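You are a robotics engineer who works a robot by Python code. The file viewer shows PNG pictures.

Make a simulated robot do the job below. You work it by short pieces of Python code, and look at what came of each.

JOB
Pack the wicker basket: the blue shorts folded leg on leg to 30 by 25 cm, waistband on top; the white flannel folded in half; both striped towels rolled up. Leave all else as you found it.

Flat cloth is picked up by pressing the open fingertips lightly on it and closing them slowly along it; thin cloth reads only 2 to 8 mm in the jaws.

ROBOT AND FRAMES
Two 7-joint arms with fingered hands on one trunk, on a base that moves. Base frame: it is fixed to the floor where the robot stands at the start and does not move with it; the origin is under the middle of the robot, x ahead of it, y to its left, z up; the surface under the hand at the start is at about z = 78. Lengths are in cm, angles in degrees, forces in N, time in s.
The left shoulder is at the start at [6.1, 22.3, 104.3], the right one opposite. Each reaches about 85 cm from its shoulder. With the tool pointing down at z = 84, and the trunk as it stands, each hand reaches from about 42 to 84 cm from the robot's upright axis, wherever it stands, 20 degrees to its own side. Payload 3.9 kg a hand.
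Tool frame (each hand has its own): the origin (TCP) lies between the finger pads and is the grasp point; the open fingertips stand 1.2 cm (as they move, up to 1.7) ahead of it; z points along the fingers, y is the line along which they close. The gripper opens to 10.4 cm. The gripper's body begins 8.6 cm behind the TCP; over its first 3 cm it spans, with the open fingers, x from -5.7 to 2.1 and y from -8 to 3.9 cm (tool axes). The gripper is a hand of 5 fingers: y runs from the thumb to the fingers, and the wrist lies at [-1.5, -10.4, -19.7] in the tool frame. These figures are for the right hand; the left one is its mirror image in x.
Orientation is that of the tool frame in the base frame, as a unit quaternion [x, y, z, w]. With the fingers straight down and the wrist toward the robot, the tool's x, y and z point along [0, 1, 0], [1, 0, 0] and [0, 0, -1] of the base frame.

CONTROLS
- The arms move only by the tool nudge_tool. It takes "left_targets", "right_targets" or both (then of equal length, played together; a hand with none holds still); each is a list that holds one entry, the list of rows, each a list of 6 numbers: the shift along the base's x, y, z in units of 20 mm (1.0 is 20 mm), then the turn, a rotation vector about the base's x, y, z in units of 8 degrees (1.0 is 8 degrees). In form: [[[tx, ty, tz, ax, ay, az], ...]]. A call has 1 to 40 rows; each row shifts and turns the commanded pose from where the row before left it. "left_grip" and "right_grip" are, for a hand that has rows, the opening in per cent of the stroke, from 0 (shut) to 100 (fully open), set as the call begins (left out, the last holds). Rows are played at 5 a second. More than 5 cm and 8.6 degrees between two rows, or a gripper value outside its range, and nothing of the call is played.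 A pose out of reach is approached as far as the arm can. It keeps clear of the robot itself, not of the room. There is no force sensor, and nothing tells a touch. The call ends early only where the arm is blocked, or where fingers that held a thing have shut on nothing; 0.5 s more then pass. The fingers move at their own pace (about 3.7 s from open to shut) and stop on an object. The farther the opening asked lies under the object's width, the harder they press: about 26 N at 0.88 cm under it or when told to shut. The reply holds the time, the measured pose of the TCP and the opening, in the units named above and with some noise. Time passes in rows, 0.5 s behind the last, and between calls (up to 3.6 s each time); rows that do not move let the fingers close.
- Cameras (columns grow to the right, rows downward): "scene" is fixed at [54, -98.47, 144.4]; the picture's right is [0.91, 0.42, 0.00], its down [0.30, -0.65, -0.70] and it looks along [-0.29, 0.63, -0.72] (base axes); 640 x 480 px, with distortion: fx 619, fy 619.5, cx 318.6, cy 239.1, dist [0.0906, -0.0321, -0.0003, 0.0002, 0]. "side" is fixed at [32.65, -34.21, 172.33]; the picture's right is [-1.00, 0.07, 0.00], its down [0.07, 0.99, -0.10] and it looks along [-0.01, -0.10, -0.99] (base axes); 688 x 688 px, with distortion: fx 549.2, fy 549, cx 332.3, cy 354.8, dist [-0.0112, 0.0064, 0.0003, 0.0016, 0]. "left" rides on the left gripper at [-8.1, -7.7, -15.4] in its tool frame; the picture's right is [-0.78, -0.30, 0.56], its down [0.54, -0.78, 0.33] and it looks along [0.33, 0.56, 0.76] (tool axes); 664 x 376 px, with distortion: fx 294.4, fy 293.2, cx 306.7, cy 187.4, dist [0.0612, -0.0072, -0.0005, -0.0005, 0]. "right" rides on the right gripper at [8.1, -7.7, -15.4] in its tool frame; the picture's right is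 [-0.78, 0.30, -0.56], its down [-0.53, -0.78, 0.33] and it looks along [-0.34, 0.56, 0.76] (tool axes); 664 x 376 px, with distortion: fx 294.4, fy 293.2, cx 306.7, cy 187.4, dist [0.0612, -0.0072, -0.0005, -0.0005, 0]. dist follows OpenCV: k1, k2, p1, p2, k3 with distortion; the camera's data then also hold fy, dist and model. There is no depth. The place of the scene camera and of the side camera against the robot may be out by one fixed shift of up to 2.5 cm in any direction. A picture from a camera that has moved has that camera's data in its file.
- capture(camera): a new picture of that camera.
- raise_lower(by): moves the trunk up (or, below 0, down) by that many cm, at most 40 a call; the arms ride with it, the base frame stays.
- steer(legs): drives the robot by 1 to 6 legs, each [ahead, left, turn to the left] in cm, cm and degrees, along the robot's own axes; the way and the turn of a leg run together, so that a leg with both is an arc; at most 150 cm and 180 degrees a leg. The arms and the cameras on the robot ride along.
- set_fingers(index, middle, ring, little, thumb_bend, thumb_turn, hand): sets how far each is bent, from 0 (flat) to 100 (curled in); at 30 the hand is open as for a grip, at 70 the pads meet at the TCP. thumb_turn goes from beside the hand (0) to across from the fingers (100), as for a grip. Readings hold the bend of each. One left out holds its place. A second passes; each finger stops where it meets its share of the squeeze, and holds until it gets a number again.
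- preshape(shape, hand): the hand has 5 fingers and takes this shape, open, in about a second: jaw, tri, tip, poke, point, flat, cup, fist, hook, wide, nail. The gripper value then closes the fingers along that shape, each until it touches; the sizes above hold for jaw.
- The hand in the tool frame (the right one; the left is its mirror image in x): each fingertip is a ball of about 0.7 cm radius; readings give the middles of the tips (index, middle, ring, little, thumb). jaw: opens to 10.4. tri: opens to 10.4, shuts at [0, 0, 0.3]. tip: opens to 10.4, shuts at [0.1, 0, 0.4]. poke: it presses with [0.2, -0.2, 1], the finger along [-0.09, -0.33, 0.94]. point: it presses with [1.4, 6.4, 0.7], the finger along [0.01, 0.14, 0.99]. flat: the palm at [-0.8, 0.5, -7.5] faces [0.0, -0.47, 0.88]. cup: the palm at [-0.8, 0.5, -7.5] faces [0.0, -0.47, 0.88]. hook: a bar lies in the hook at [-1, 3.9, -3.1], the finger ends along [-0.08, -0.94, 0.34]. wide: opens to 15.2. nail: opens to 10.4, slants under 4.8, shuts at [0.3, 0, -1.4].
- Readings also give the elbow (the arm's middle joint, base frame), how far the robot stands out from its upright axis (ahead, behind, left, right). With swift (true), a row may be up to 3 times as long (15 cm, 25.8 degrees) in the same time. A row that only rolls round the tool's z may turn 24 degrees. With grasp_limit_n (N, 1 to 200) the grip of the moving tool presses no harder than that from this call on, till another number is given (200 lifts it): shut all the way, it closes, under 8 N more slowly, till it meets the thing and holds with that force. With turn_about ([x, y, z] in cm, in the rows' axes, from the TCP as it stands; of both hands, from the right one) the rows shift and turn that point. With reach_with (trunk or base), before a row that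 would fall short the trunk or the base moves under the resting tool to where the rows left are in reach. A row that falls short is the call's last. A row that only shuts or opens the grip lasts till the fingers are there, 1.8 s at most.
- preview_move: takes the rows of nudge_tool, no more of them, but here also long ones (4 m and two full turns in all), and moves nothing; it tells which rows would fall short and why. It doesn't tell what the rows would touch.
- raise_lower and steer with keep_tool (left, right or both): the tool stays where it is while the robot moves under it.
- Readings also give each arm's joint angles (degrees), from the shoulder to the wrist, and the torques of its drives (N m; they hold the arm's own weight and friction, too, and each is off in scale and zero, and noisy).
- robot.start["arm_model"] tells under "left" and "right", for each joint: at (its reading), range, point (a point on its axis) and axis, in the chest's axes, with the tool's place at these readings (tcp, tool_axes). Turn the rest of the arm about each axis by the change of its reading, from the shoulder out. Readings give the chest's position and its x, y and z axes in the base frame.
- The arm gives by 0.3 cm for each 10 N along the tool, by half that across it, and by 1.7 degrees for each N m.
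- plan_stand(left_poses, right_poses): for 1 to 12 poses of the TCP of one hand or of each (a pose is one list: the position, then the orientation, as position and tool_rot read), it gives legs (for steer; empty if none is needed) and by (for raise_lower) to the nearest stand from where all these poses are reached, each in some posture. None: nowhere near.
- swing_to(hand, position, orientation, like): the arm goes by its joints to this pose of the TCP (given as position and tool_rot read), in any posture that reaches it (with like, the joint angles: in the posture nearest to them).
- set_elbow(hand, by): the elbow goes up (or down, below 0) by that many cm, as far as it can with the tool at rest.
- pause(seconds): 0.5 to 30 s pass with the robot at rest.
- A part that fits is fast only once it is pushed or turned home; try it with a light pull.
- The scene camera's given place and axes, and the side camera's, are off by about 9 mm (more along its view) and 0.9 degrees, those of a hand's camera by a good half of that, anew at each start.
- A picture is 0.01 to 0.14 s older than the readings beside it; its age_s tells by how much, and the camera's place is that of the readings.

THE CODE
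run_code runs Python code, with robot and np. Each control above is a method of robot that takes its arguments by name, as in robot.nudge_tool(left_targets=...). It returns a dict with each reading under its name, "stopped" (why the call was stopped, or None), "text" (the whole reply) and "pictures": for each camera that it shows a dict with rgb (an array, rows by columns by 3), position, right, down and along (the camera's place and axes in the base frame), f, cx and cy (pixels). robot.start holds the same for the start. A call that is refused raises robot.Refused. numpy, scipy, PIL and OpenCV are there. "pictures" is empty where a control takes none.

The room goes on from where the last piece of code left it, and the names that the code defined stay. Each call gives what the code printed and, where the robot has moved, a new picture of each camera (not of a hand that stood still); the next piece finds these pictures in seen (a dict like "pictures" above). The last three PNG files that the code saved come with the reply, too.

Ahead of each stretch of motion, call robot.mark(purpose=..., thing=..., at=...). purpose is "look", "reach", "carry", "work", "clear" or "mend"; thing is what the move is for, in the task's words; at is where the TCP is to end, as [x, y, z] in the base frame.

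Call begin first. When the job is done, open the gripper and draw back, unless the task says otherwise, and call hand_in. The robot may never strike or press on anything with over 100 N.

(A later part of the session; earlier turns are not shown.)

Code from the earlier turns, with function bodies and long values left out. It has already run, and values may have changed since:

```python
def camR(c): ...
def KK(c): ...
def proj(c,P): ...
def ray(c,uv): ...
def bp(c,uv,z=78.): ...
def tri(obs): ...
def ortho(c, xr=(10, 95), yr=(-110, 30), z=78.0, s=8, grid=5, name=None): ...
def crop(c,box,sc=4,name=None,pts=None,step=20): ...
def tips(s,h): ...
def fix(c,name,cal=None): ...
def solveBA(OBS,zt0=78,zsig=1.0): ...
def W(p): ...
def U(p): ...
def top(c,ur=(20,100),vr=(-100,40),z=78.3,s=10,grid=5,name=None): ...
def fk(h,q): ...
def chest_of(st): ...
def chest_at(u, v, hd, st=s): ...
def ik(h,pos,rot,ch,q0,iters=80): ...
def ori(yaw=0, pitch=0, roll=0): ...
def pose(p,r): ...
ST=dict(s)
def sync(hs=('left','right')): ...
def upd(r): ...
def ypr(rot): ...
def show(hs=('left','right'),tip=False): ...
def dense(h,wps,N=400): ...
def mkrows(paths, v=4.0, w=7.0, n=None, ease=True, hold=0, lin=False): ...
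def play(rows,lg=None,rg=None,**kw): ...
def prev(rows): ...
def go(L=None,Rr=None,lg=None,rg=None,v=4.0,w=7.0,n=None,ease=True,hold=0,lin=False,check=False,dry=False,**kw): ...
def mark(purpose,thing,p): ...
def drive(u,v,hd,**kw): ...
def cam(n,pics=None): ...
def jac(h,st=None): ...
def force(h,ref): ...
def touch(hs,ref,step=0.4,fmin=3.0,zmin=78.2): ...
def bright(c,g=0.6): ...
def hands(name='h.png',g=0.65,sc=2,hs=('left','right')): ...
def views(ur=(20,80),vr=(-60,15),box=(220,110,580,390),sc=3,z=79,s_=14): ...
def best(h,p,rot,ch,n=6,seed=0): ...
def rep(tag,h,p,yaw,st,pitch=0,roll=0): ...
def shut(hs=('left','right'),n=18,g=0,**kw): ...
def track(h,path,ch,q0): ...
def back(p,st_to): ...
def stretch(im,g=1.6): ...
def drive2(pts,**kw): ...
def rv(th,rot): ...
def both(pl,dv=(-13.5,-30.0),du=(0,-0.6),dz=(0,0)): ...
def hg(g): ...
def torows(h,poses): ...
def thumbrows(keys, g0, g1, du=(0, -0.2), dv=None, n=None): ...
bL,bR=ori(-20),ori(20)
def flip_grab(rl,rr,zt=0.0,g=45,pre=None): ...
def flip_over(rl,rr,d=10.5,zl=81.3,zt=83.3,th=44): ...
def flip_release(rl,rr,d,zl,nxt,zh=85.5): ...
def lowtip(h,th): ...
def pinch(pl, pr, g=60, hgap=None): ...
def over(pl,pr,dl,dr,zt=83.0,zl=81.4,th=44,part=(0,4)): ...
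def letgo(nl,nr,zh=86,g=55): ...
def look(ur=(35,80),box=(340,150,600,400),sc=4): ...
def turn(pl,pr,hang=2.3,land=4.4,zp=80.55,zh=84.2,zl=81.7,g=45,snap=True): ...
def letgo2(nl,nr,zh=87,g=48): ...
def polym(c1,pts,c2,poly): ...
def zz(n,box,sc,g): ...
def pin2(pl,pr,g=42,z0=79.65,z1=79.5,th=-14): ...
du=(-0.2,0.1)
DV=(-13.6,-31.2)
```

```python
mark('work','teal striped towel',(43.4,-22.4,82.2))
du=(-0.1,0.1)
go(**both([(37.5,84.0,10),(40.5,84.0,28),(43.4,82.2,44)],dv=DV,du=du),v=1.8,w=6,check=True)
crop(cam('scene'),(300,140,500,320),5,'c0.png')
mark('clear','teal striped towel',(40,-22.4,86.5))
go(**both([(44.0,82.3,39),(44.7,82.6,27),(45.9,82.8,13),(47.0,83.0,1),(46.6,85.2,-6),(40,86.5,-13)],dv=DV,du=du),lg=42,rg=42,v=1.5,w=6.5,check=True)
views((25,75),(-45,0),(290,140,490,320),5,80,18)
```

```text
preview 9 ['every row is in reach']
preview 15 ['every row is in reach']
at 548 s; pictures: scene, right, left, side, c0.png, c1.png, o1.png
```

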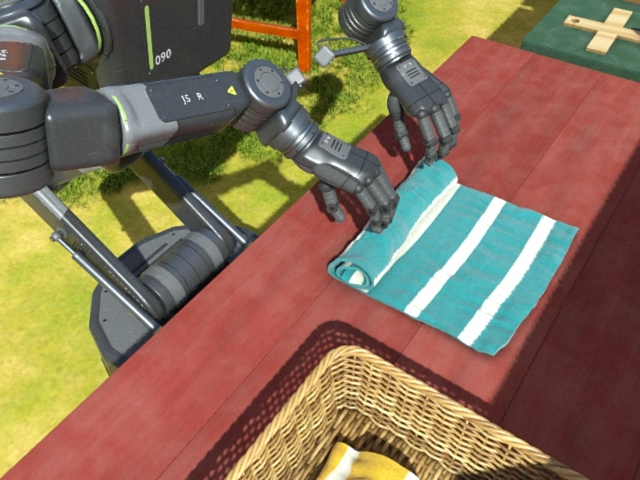

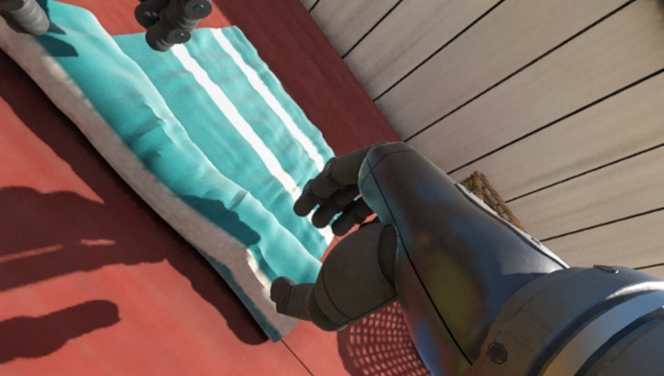

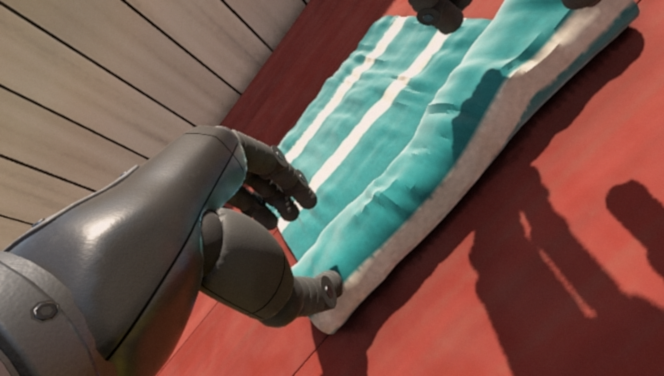

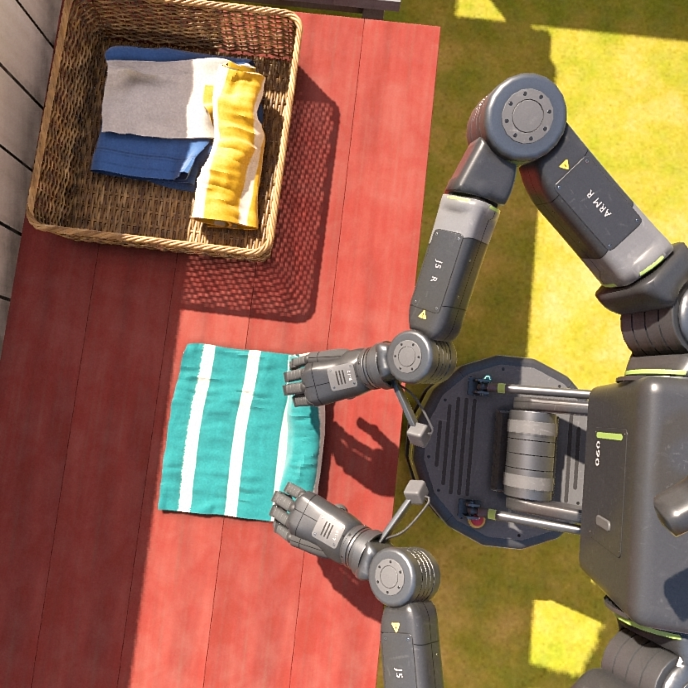

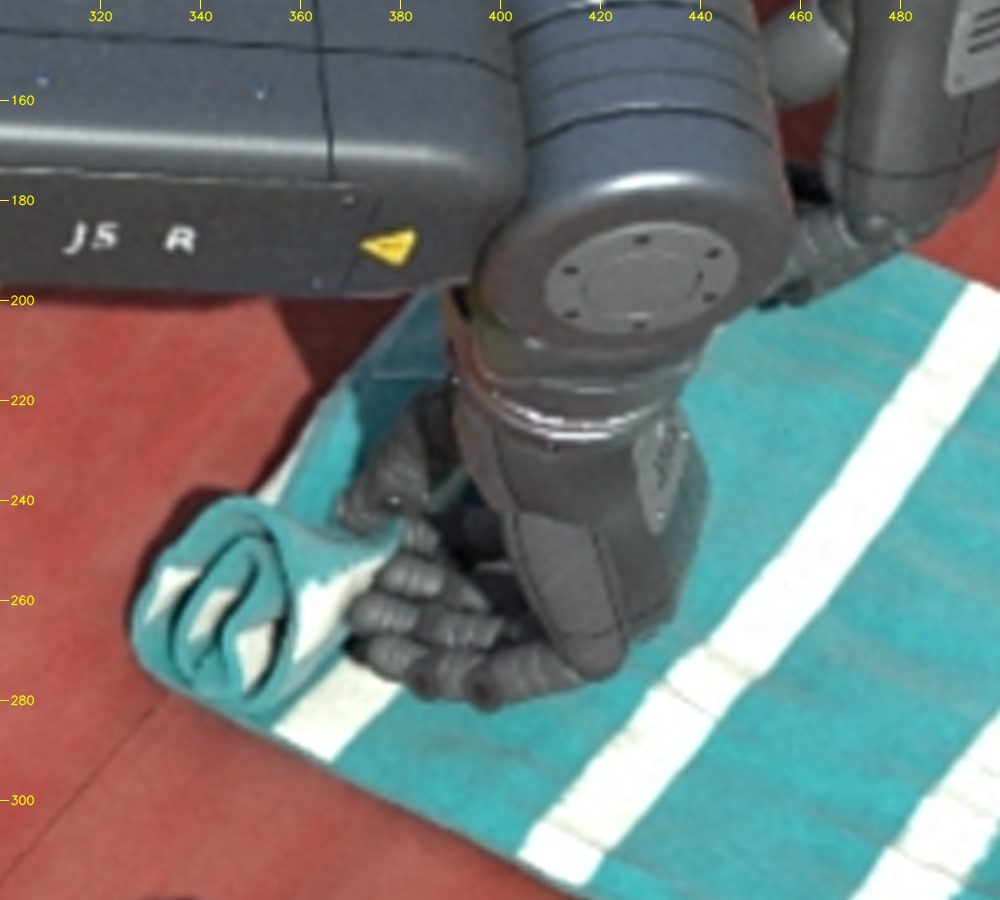

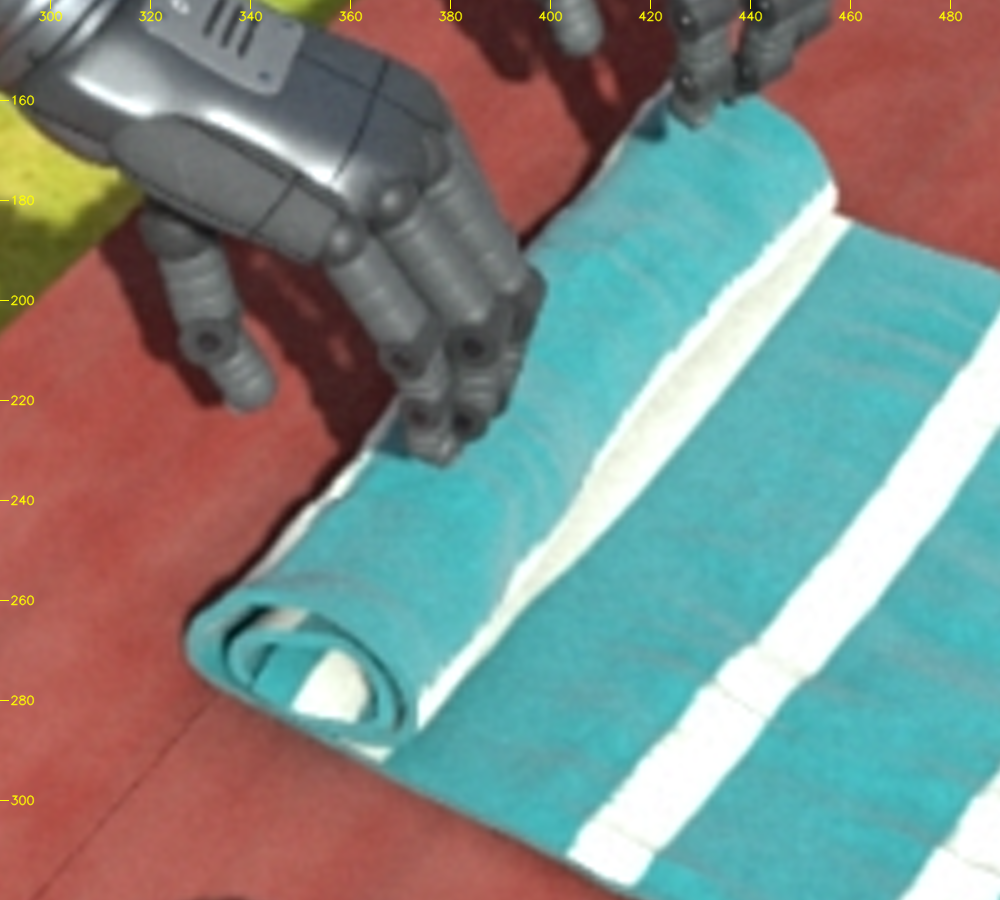

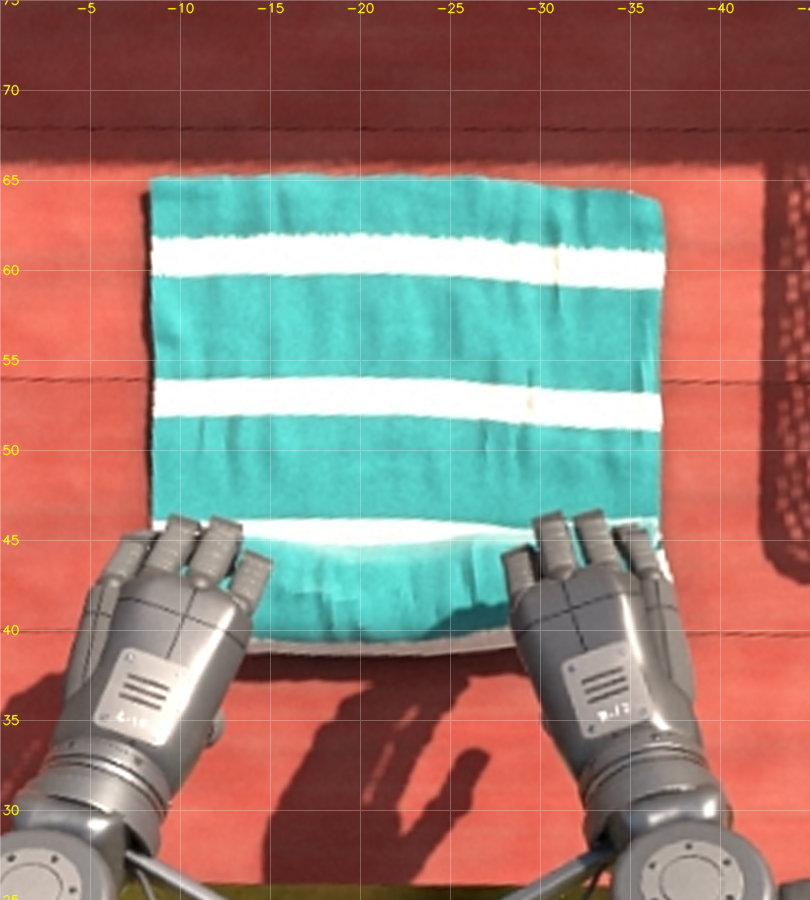

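```python
mark('work','teal striped towel',(43.7,-22.5,82.4))
DV=(-13.7,-31.3)
pin2(39.5,39.9,g=44,z0=80.25,z1=80.1,th=-15)
ok=ST['left_bend'][0]<=68 and ST['right_bend'][0]<=68
print(ok)
if ok:
    du=(-0.1,0.1)
    go(**both([(37.8,81.2,-10),(36.1,83.1,-1),(37.9,84.3,11),(40.8,84.2,28),(43.7,82.4,44)],dv=DV,du=du),v=1.8,w=6,check=True)
    crop(cam('scene'),(300,140,500,320),5,'c0.png')
    mark('clear','teal striped towel',(40,-22.5,87))
    go(**both([(44.3,82.5,39),(45.0,82.9,27),(46.2,83.2,13),(47.2,83.5,1),(46.8,85.7,-6),(40,87,-13)],dv=DV,du=du),lg=45,rg=45,v=1.5,w=6.5,check=True)
views((25,75),(-45,0),(290,140,490,320),5,80,18)
```

```text
preview 5 ['every row is in reach']
z [80.29 80.31] 80.43 80.31 bend [61.0, 63.0, 67.0, 68.0, 67.0, 100.0] [62.0, 64.0, 69.0, 68.0, 70.0, 100.0] gap 1.24 0.96 low -1.63 -1.49
True
preview 12 ['every row is in reach']
preview 15 ['every row is in reach']
at 559 s; pictures: scene, right, left, side, c0.png, c1.png, o1.png
```

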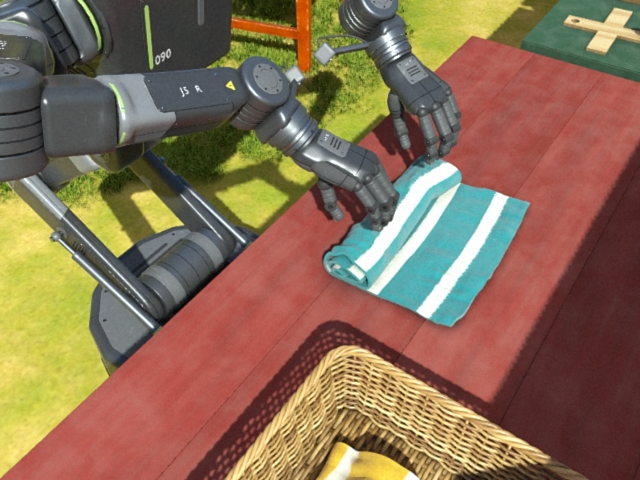

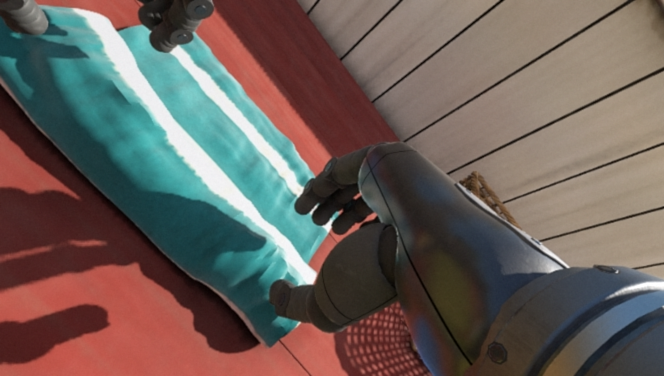

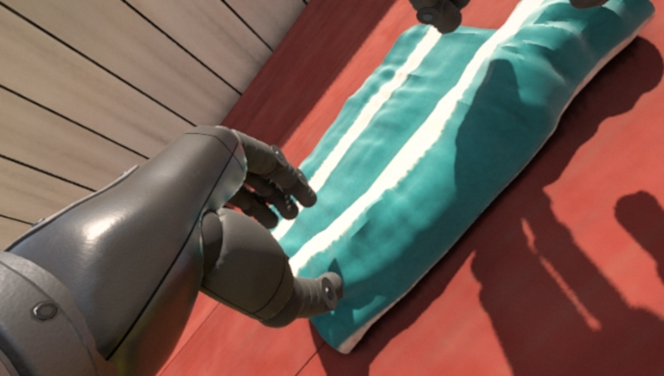

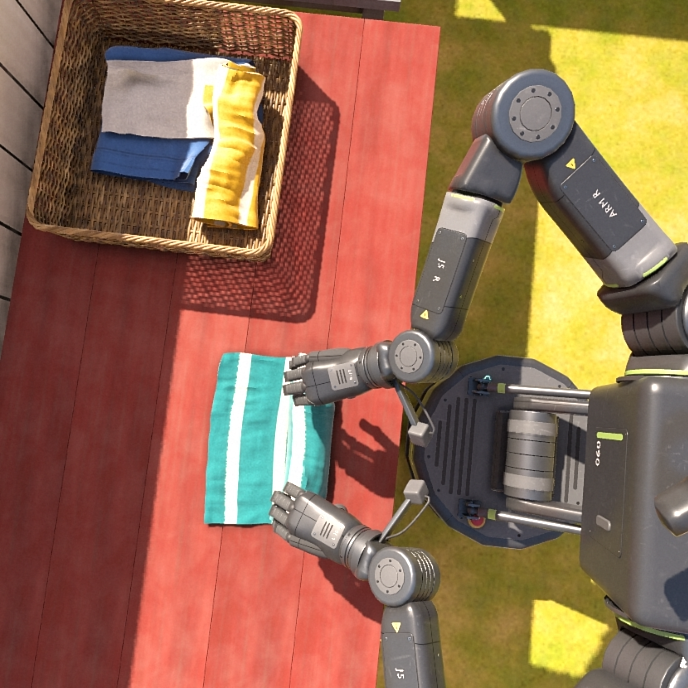

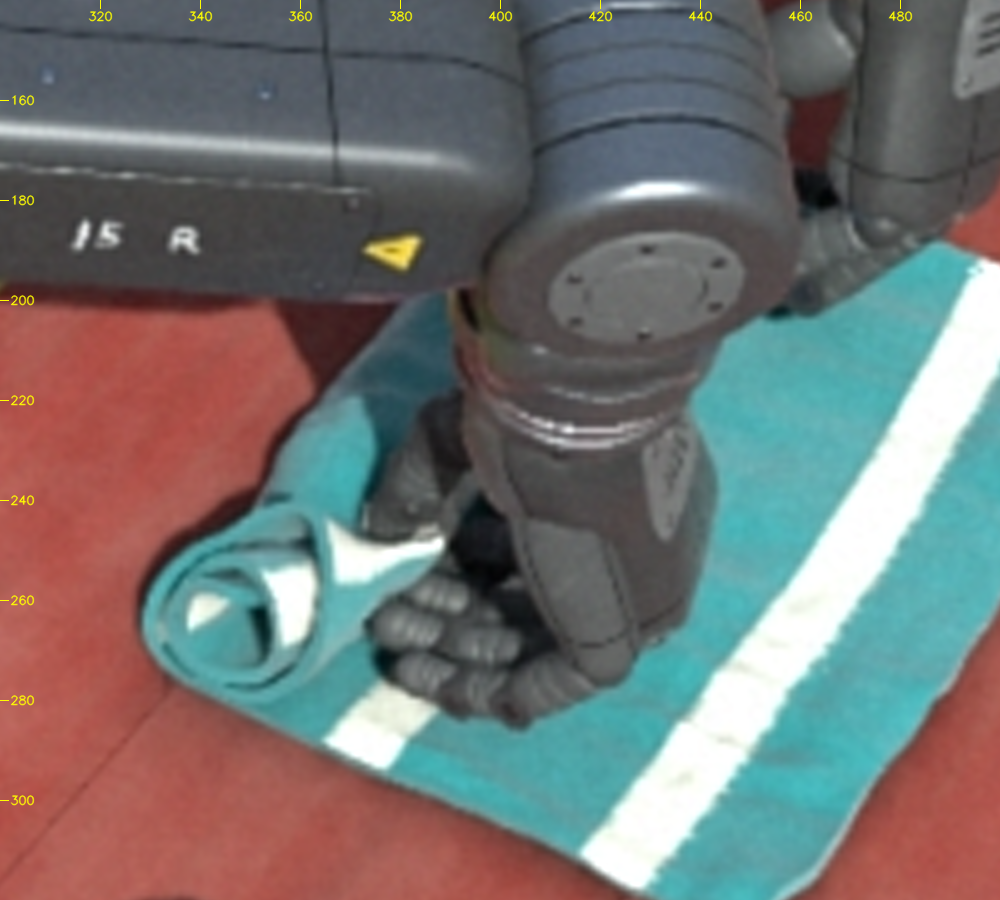

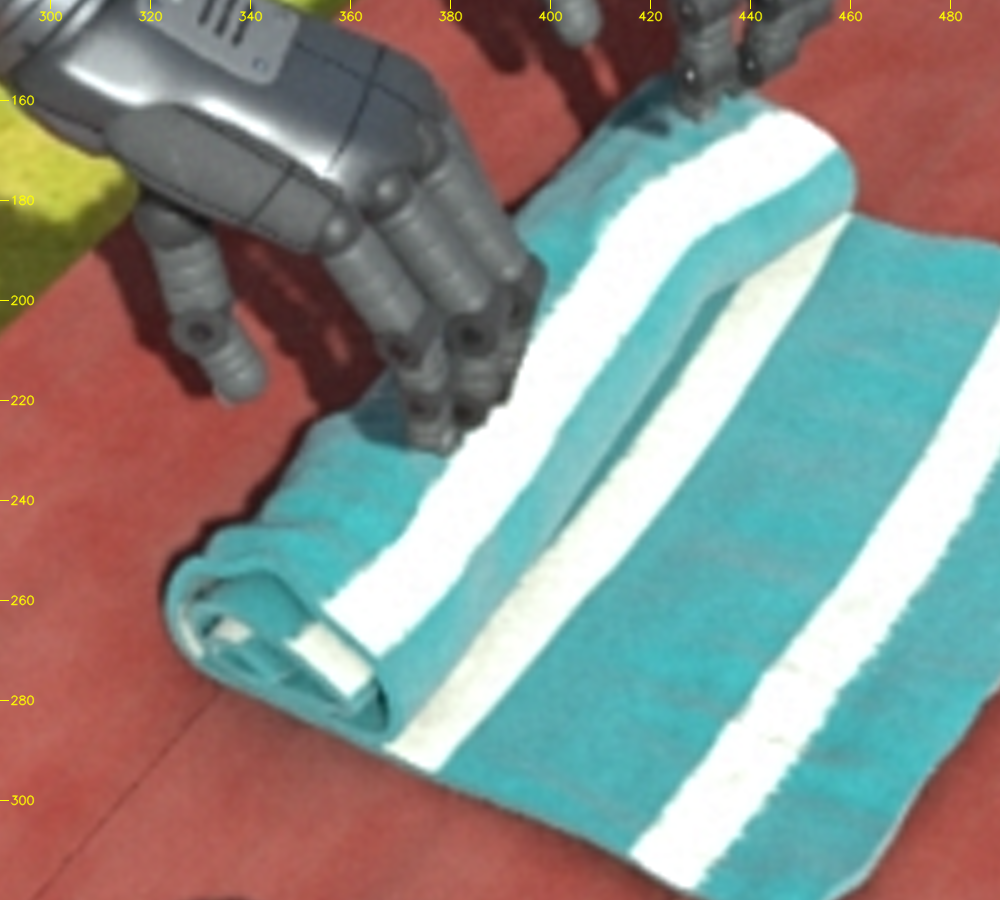

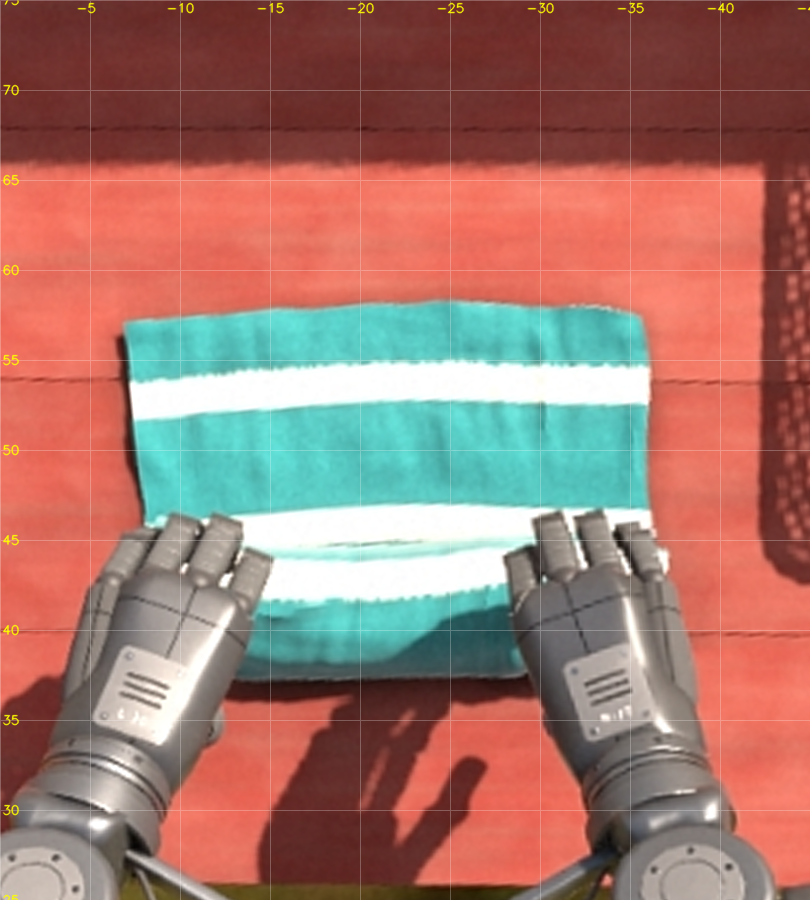

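```python
mark('work','teal striped towel',(37,-22.3,83.3))
DV=(-13.6,-31.0)
pin2(38.3,38.7,g=45,z0=80.35,z1=80.2,th=-15)
go(**both([(37.5,81.4,-9),(36.9,83.4,0)],dv=DV,du=(-0.1,0.1)),v=1.4,w=5,check=True)
views((25,75),(-45,0),(280,140,480,320),5,79.0,18)
hands(g=0.8)
```

```text
preview 5 ['every row is in reach']
z [80.37 80.39] 80.45 80.43 bend [60.0, 60.0, 68.0, 67.0, 70.0, 100.0] [61.0, 62.0, 67.0, 67.0, 69.0, 100.0] gap 0.87 1.24 low -1.84 -1.74
preview 4 ['every row is in reach']
at 565 s; pictures: scene, right, left, side, c1.png, o1.png, h.png
```

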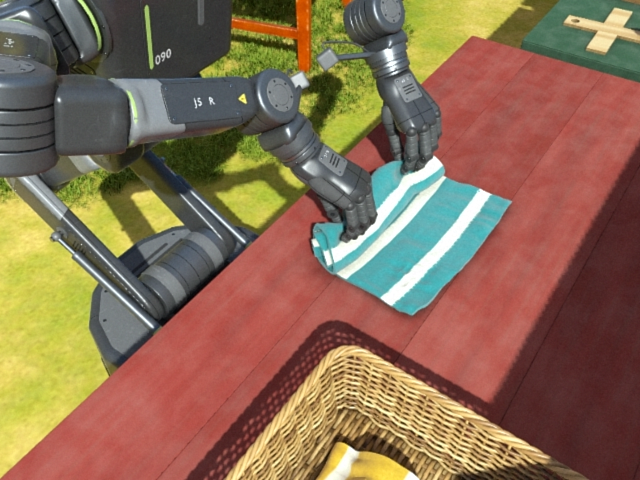

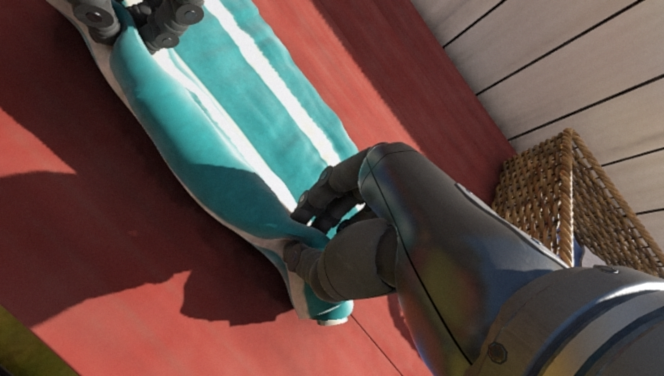

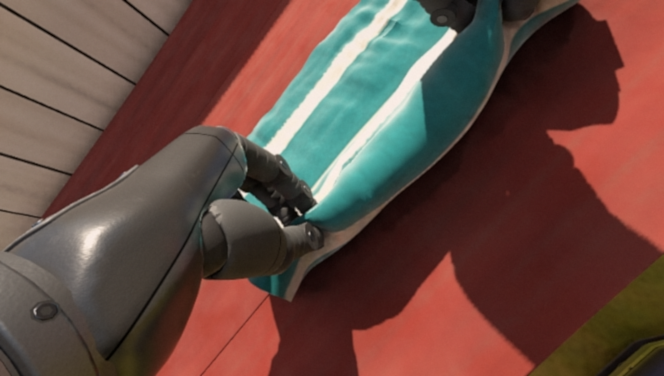

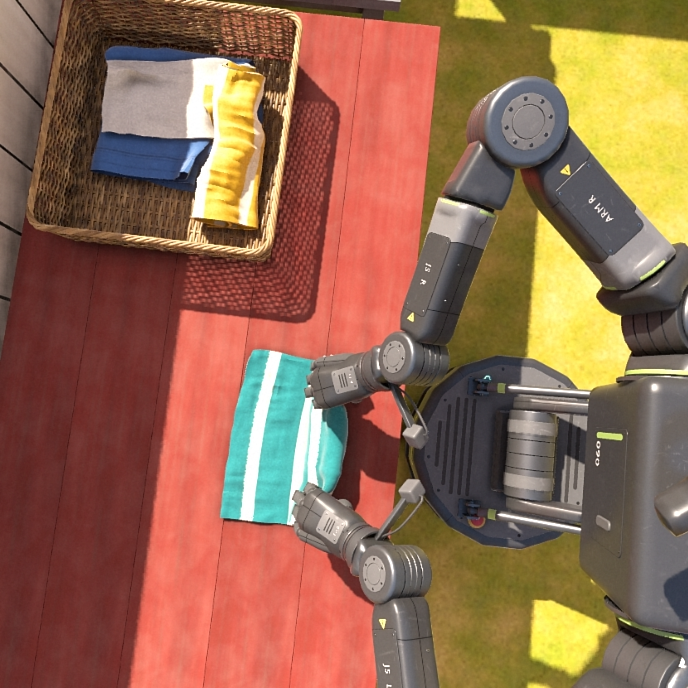

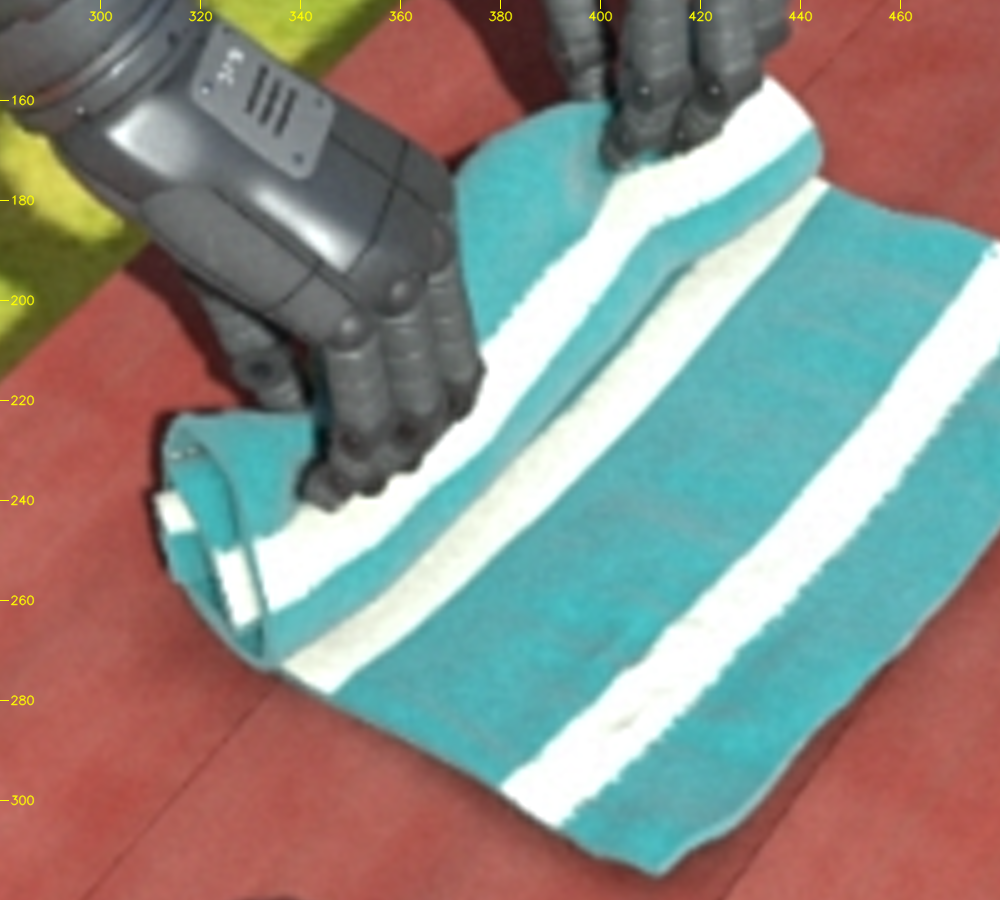

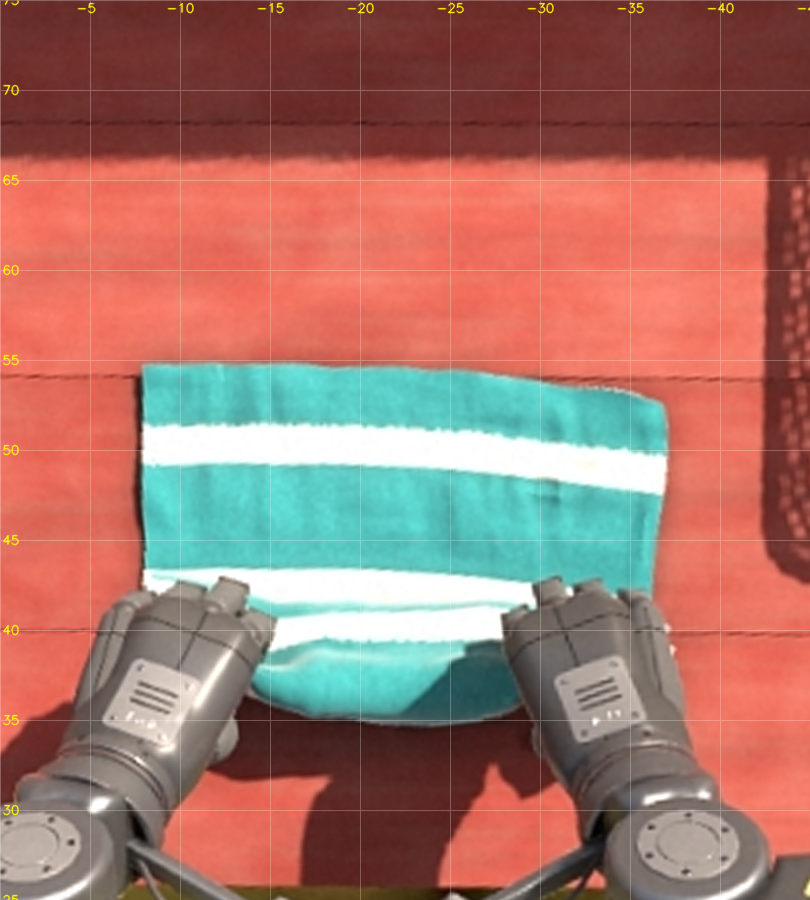

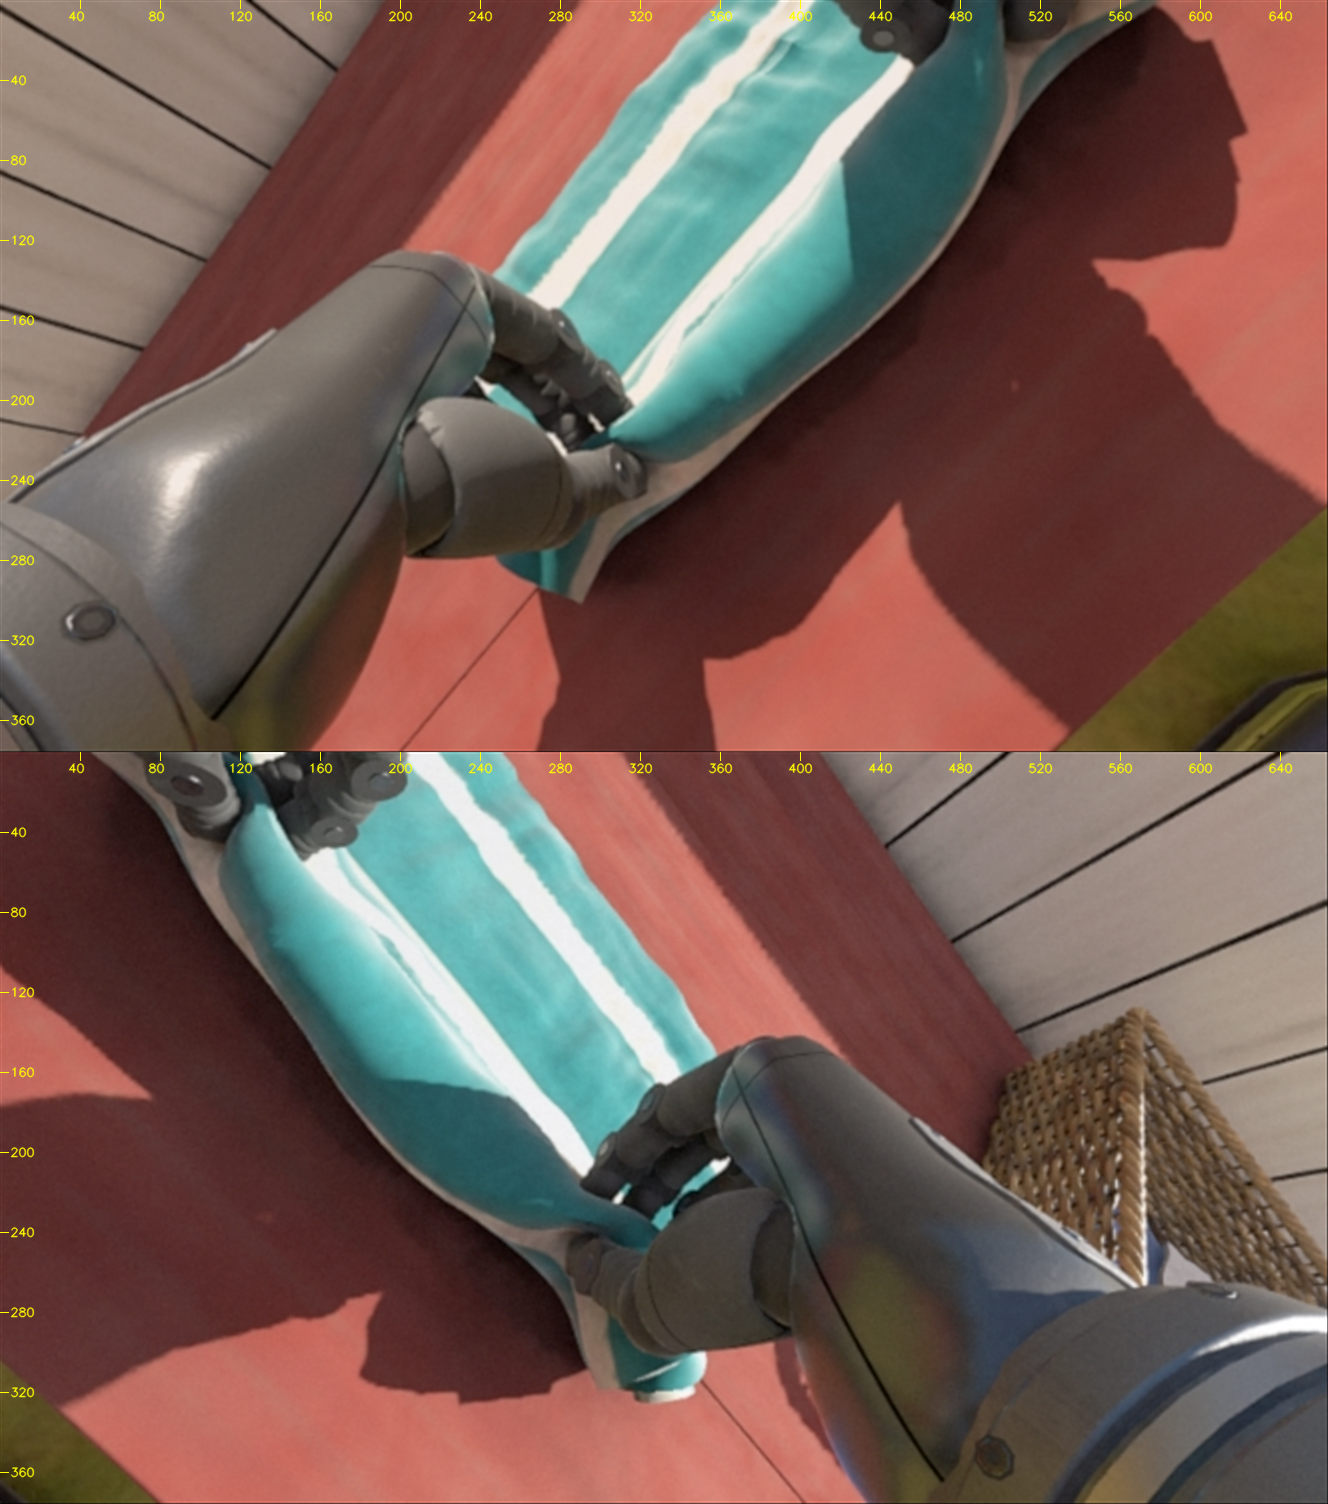

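```python
mark('work','teal striped towel',(46.2,-22.3,82.6))
du=(0.3,-0.3)
go(**both([(39.3,84.7,12),(42.9,84.6,29),(46.2,82.6,44)],dv=DV,du=du),v=1.8,w=6,check=True)
crop(cam('scene'),(300,140,500,320),5,'c0.png')
mark('clear','teal striped towel',(43,-22.3,87))
go(**both([(46.8,82.7,39),(47.5,83.1,27),(48.7,83.4,13),(49.6,83.7,1),(49.2,85.9,-6),(43,87,-13)],dv=DV,du=du),lg=45,rg=45,v=1.5,w=6.5,check=True)
views((25,75),(-45,0),(300,140,500,320),5,80,18)
```

```text
preview 9 ['every row is in reach']
preview 15 ['every row is in reach']
at 571 s; pictures: scene, right, left, side, c0.png, c1.png, o1.png
```

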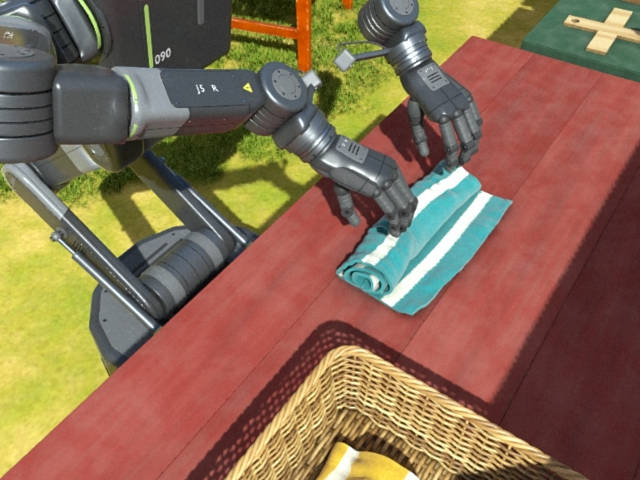

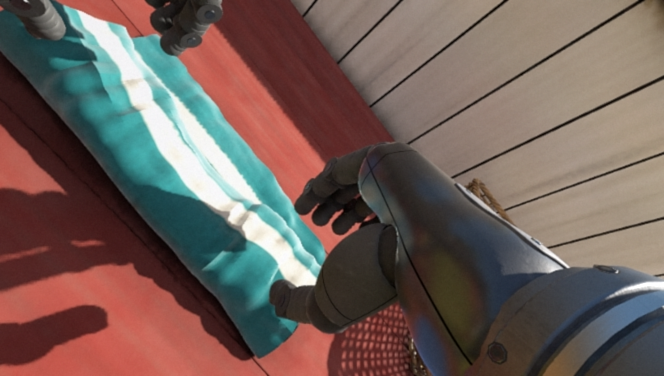

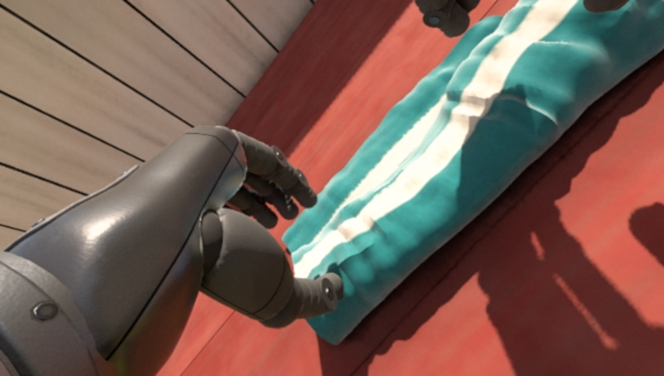

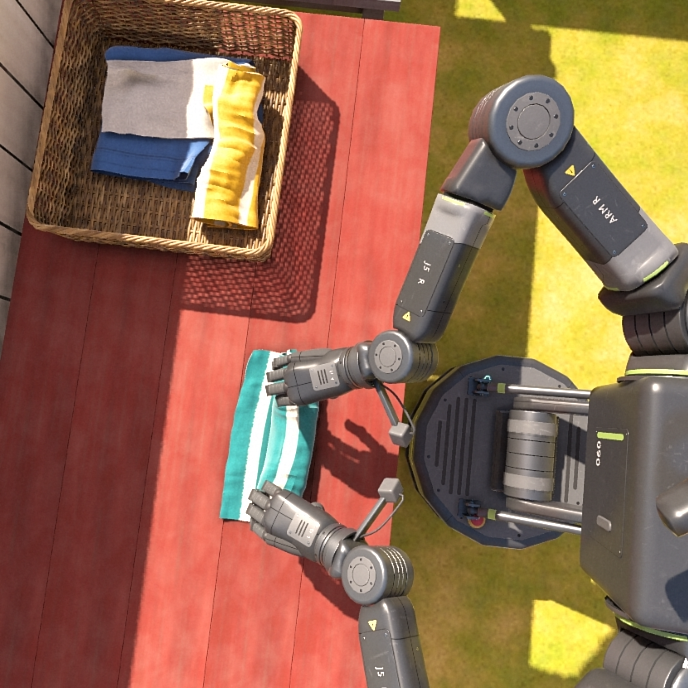

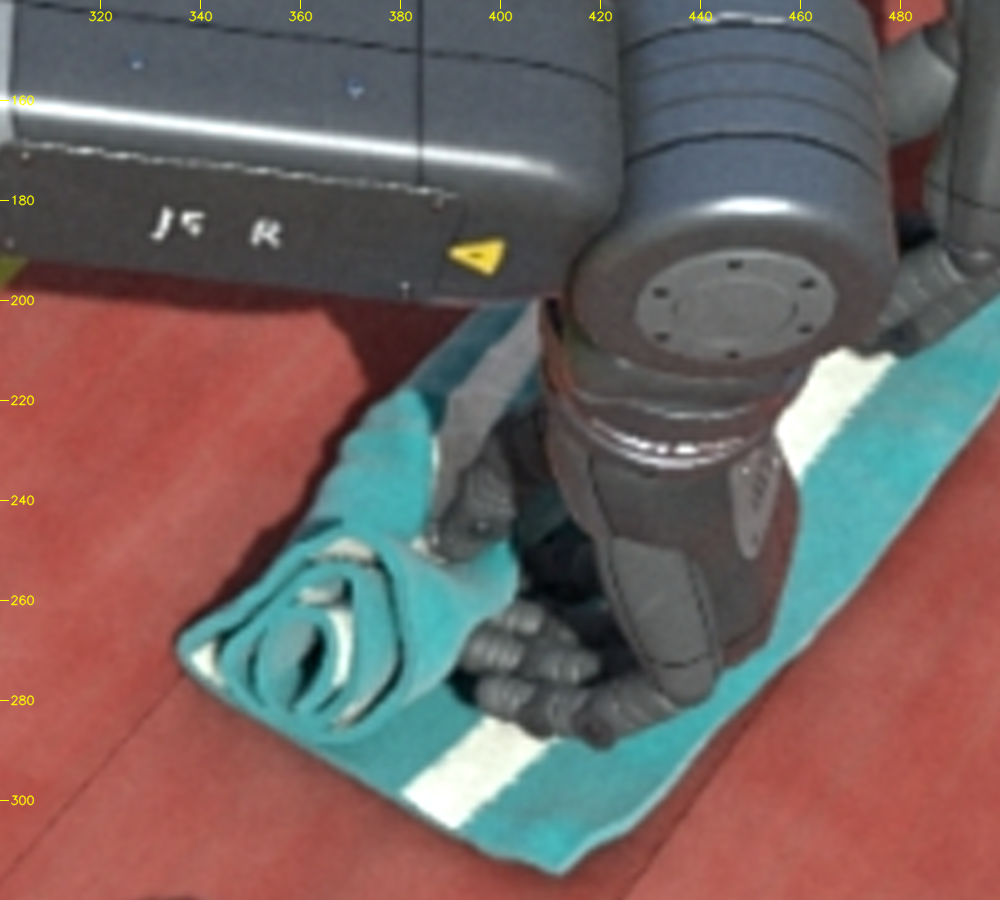

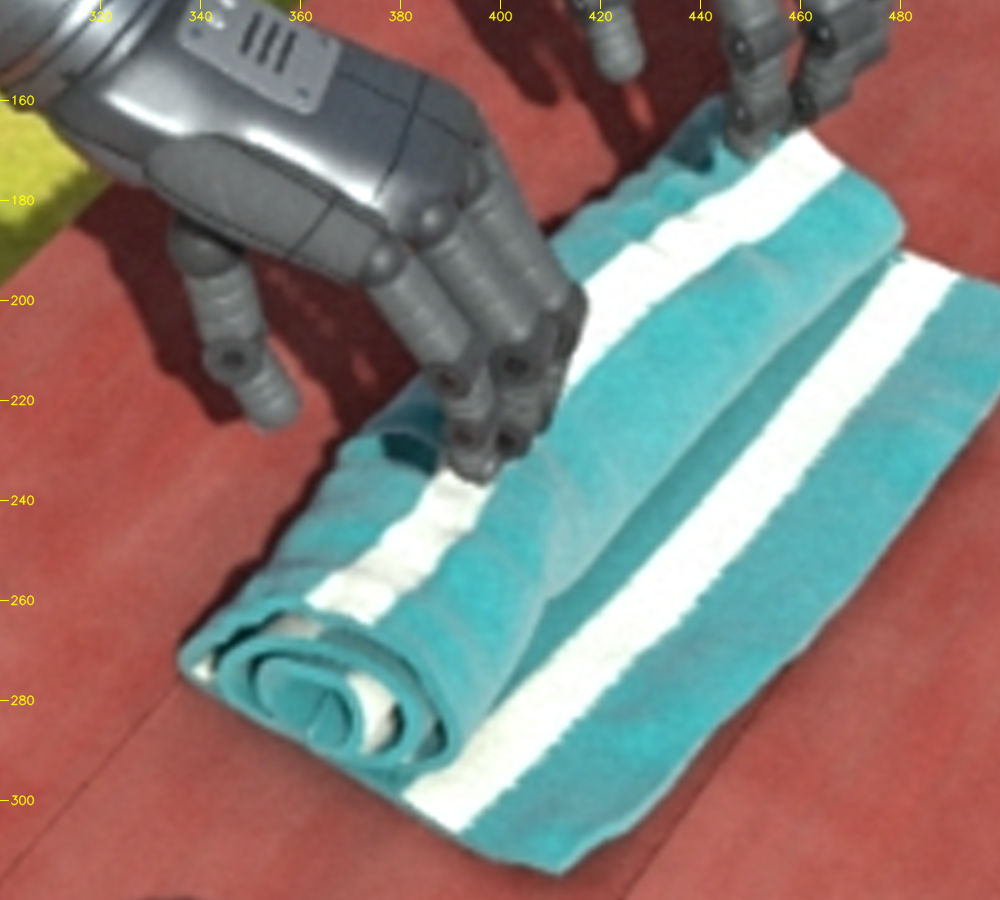

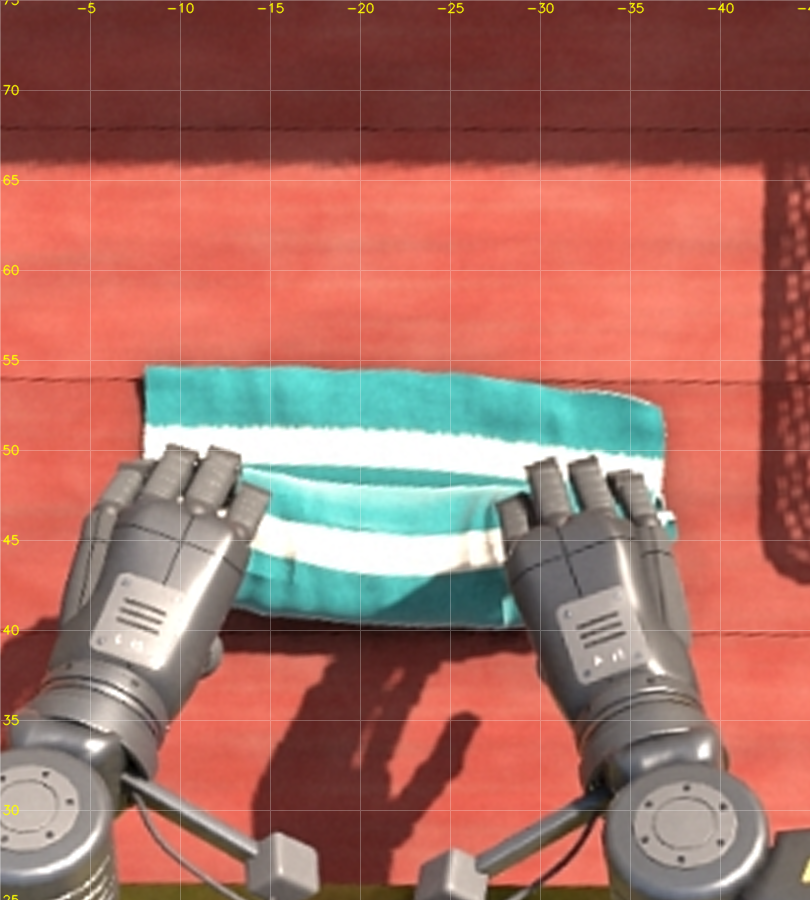

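```python
mark('reach','teal striped towel',(41.8,-22.4,80.3))
DV=(-14.6,-30.3)
pin2(42.3,41.3,g=45,z0=80.4,z1=80.25,th=-15)
mark('carry','teal striped towel',(46,-22.4,107))
L=[((42.2,DV[0],83.5),rv(-3,bL)),((43.5,DV[0],92),rv(5,bL)),((47,DV[0],107),rv(6,bL))]
Rr=[((41.4,DV[1],83.5),rv(-3,bR)),((43.2,DV[1],92),rv(5,bR)),((47,DV[1],107),rv(6,bR))]
go(L=L,Rr=Rr,v=2.8,check=True)
show()
crop(cam('scene'),(300,40,560,300),4,'c1.png')
top(cam('side'),(45,95),(-97,-48),s=18,name='o1.png',z=81.5)
hands(g=0.7)
```

```text
preview 5 ['every row is in reach']
z [80.49 80.49] 80.55 80.53 bend [59.0, 59.0, 63.0, 63.0, 66.0, 100.0] [57.0, 58.0, 64.0, 63.0, 73.0, 100.0] gap 2.11 1.52 low -1.89 -2.03
preview 12 ['every row is in reach']
t 578.0 stopped None | robot [-11.76 -21.46] -0.3 chest [ -9.25 -21.87 105.04]
  left pos [ 46.93 -14.46 106.78] cmd [ 47.  -14.6 107. ] ypr [-20.   -5.8  -1.8] gap 1.67 
     q [137.0, 24.6, -105.8, 77.6, 107.4, -70.2, 32.7] tq [16.01, -0.16, 6.45, -2.89, -0.43, 0.49, 0.03] elb [ 19.18  12.37 122.3 ]
  right pos [ 46.97 -30.08 106.77] cmd [ 47.  -30.3 107. ] ypr [20.1 -5.5  1.9] gap 1.46 
     q [137.4, 25.9, -106.5, 78.4, 107.5, -69.7, 32.0] tq [15.03, -0.83, 6.64, -1.84, -0.54, 0.31, 0.09] elb [ 18.85 -56.73 122.3 ]
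at 580 s; pictures: scene, right, left, side, c1.png, o1.png, h.png
```

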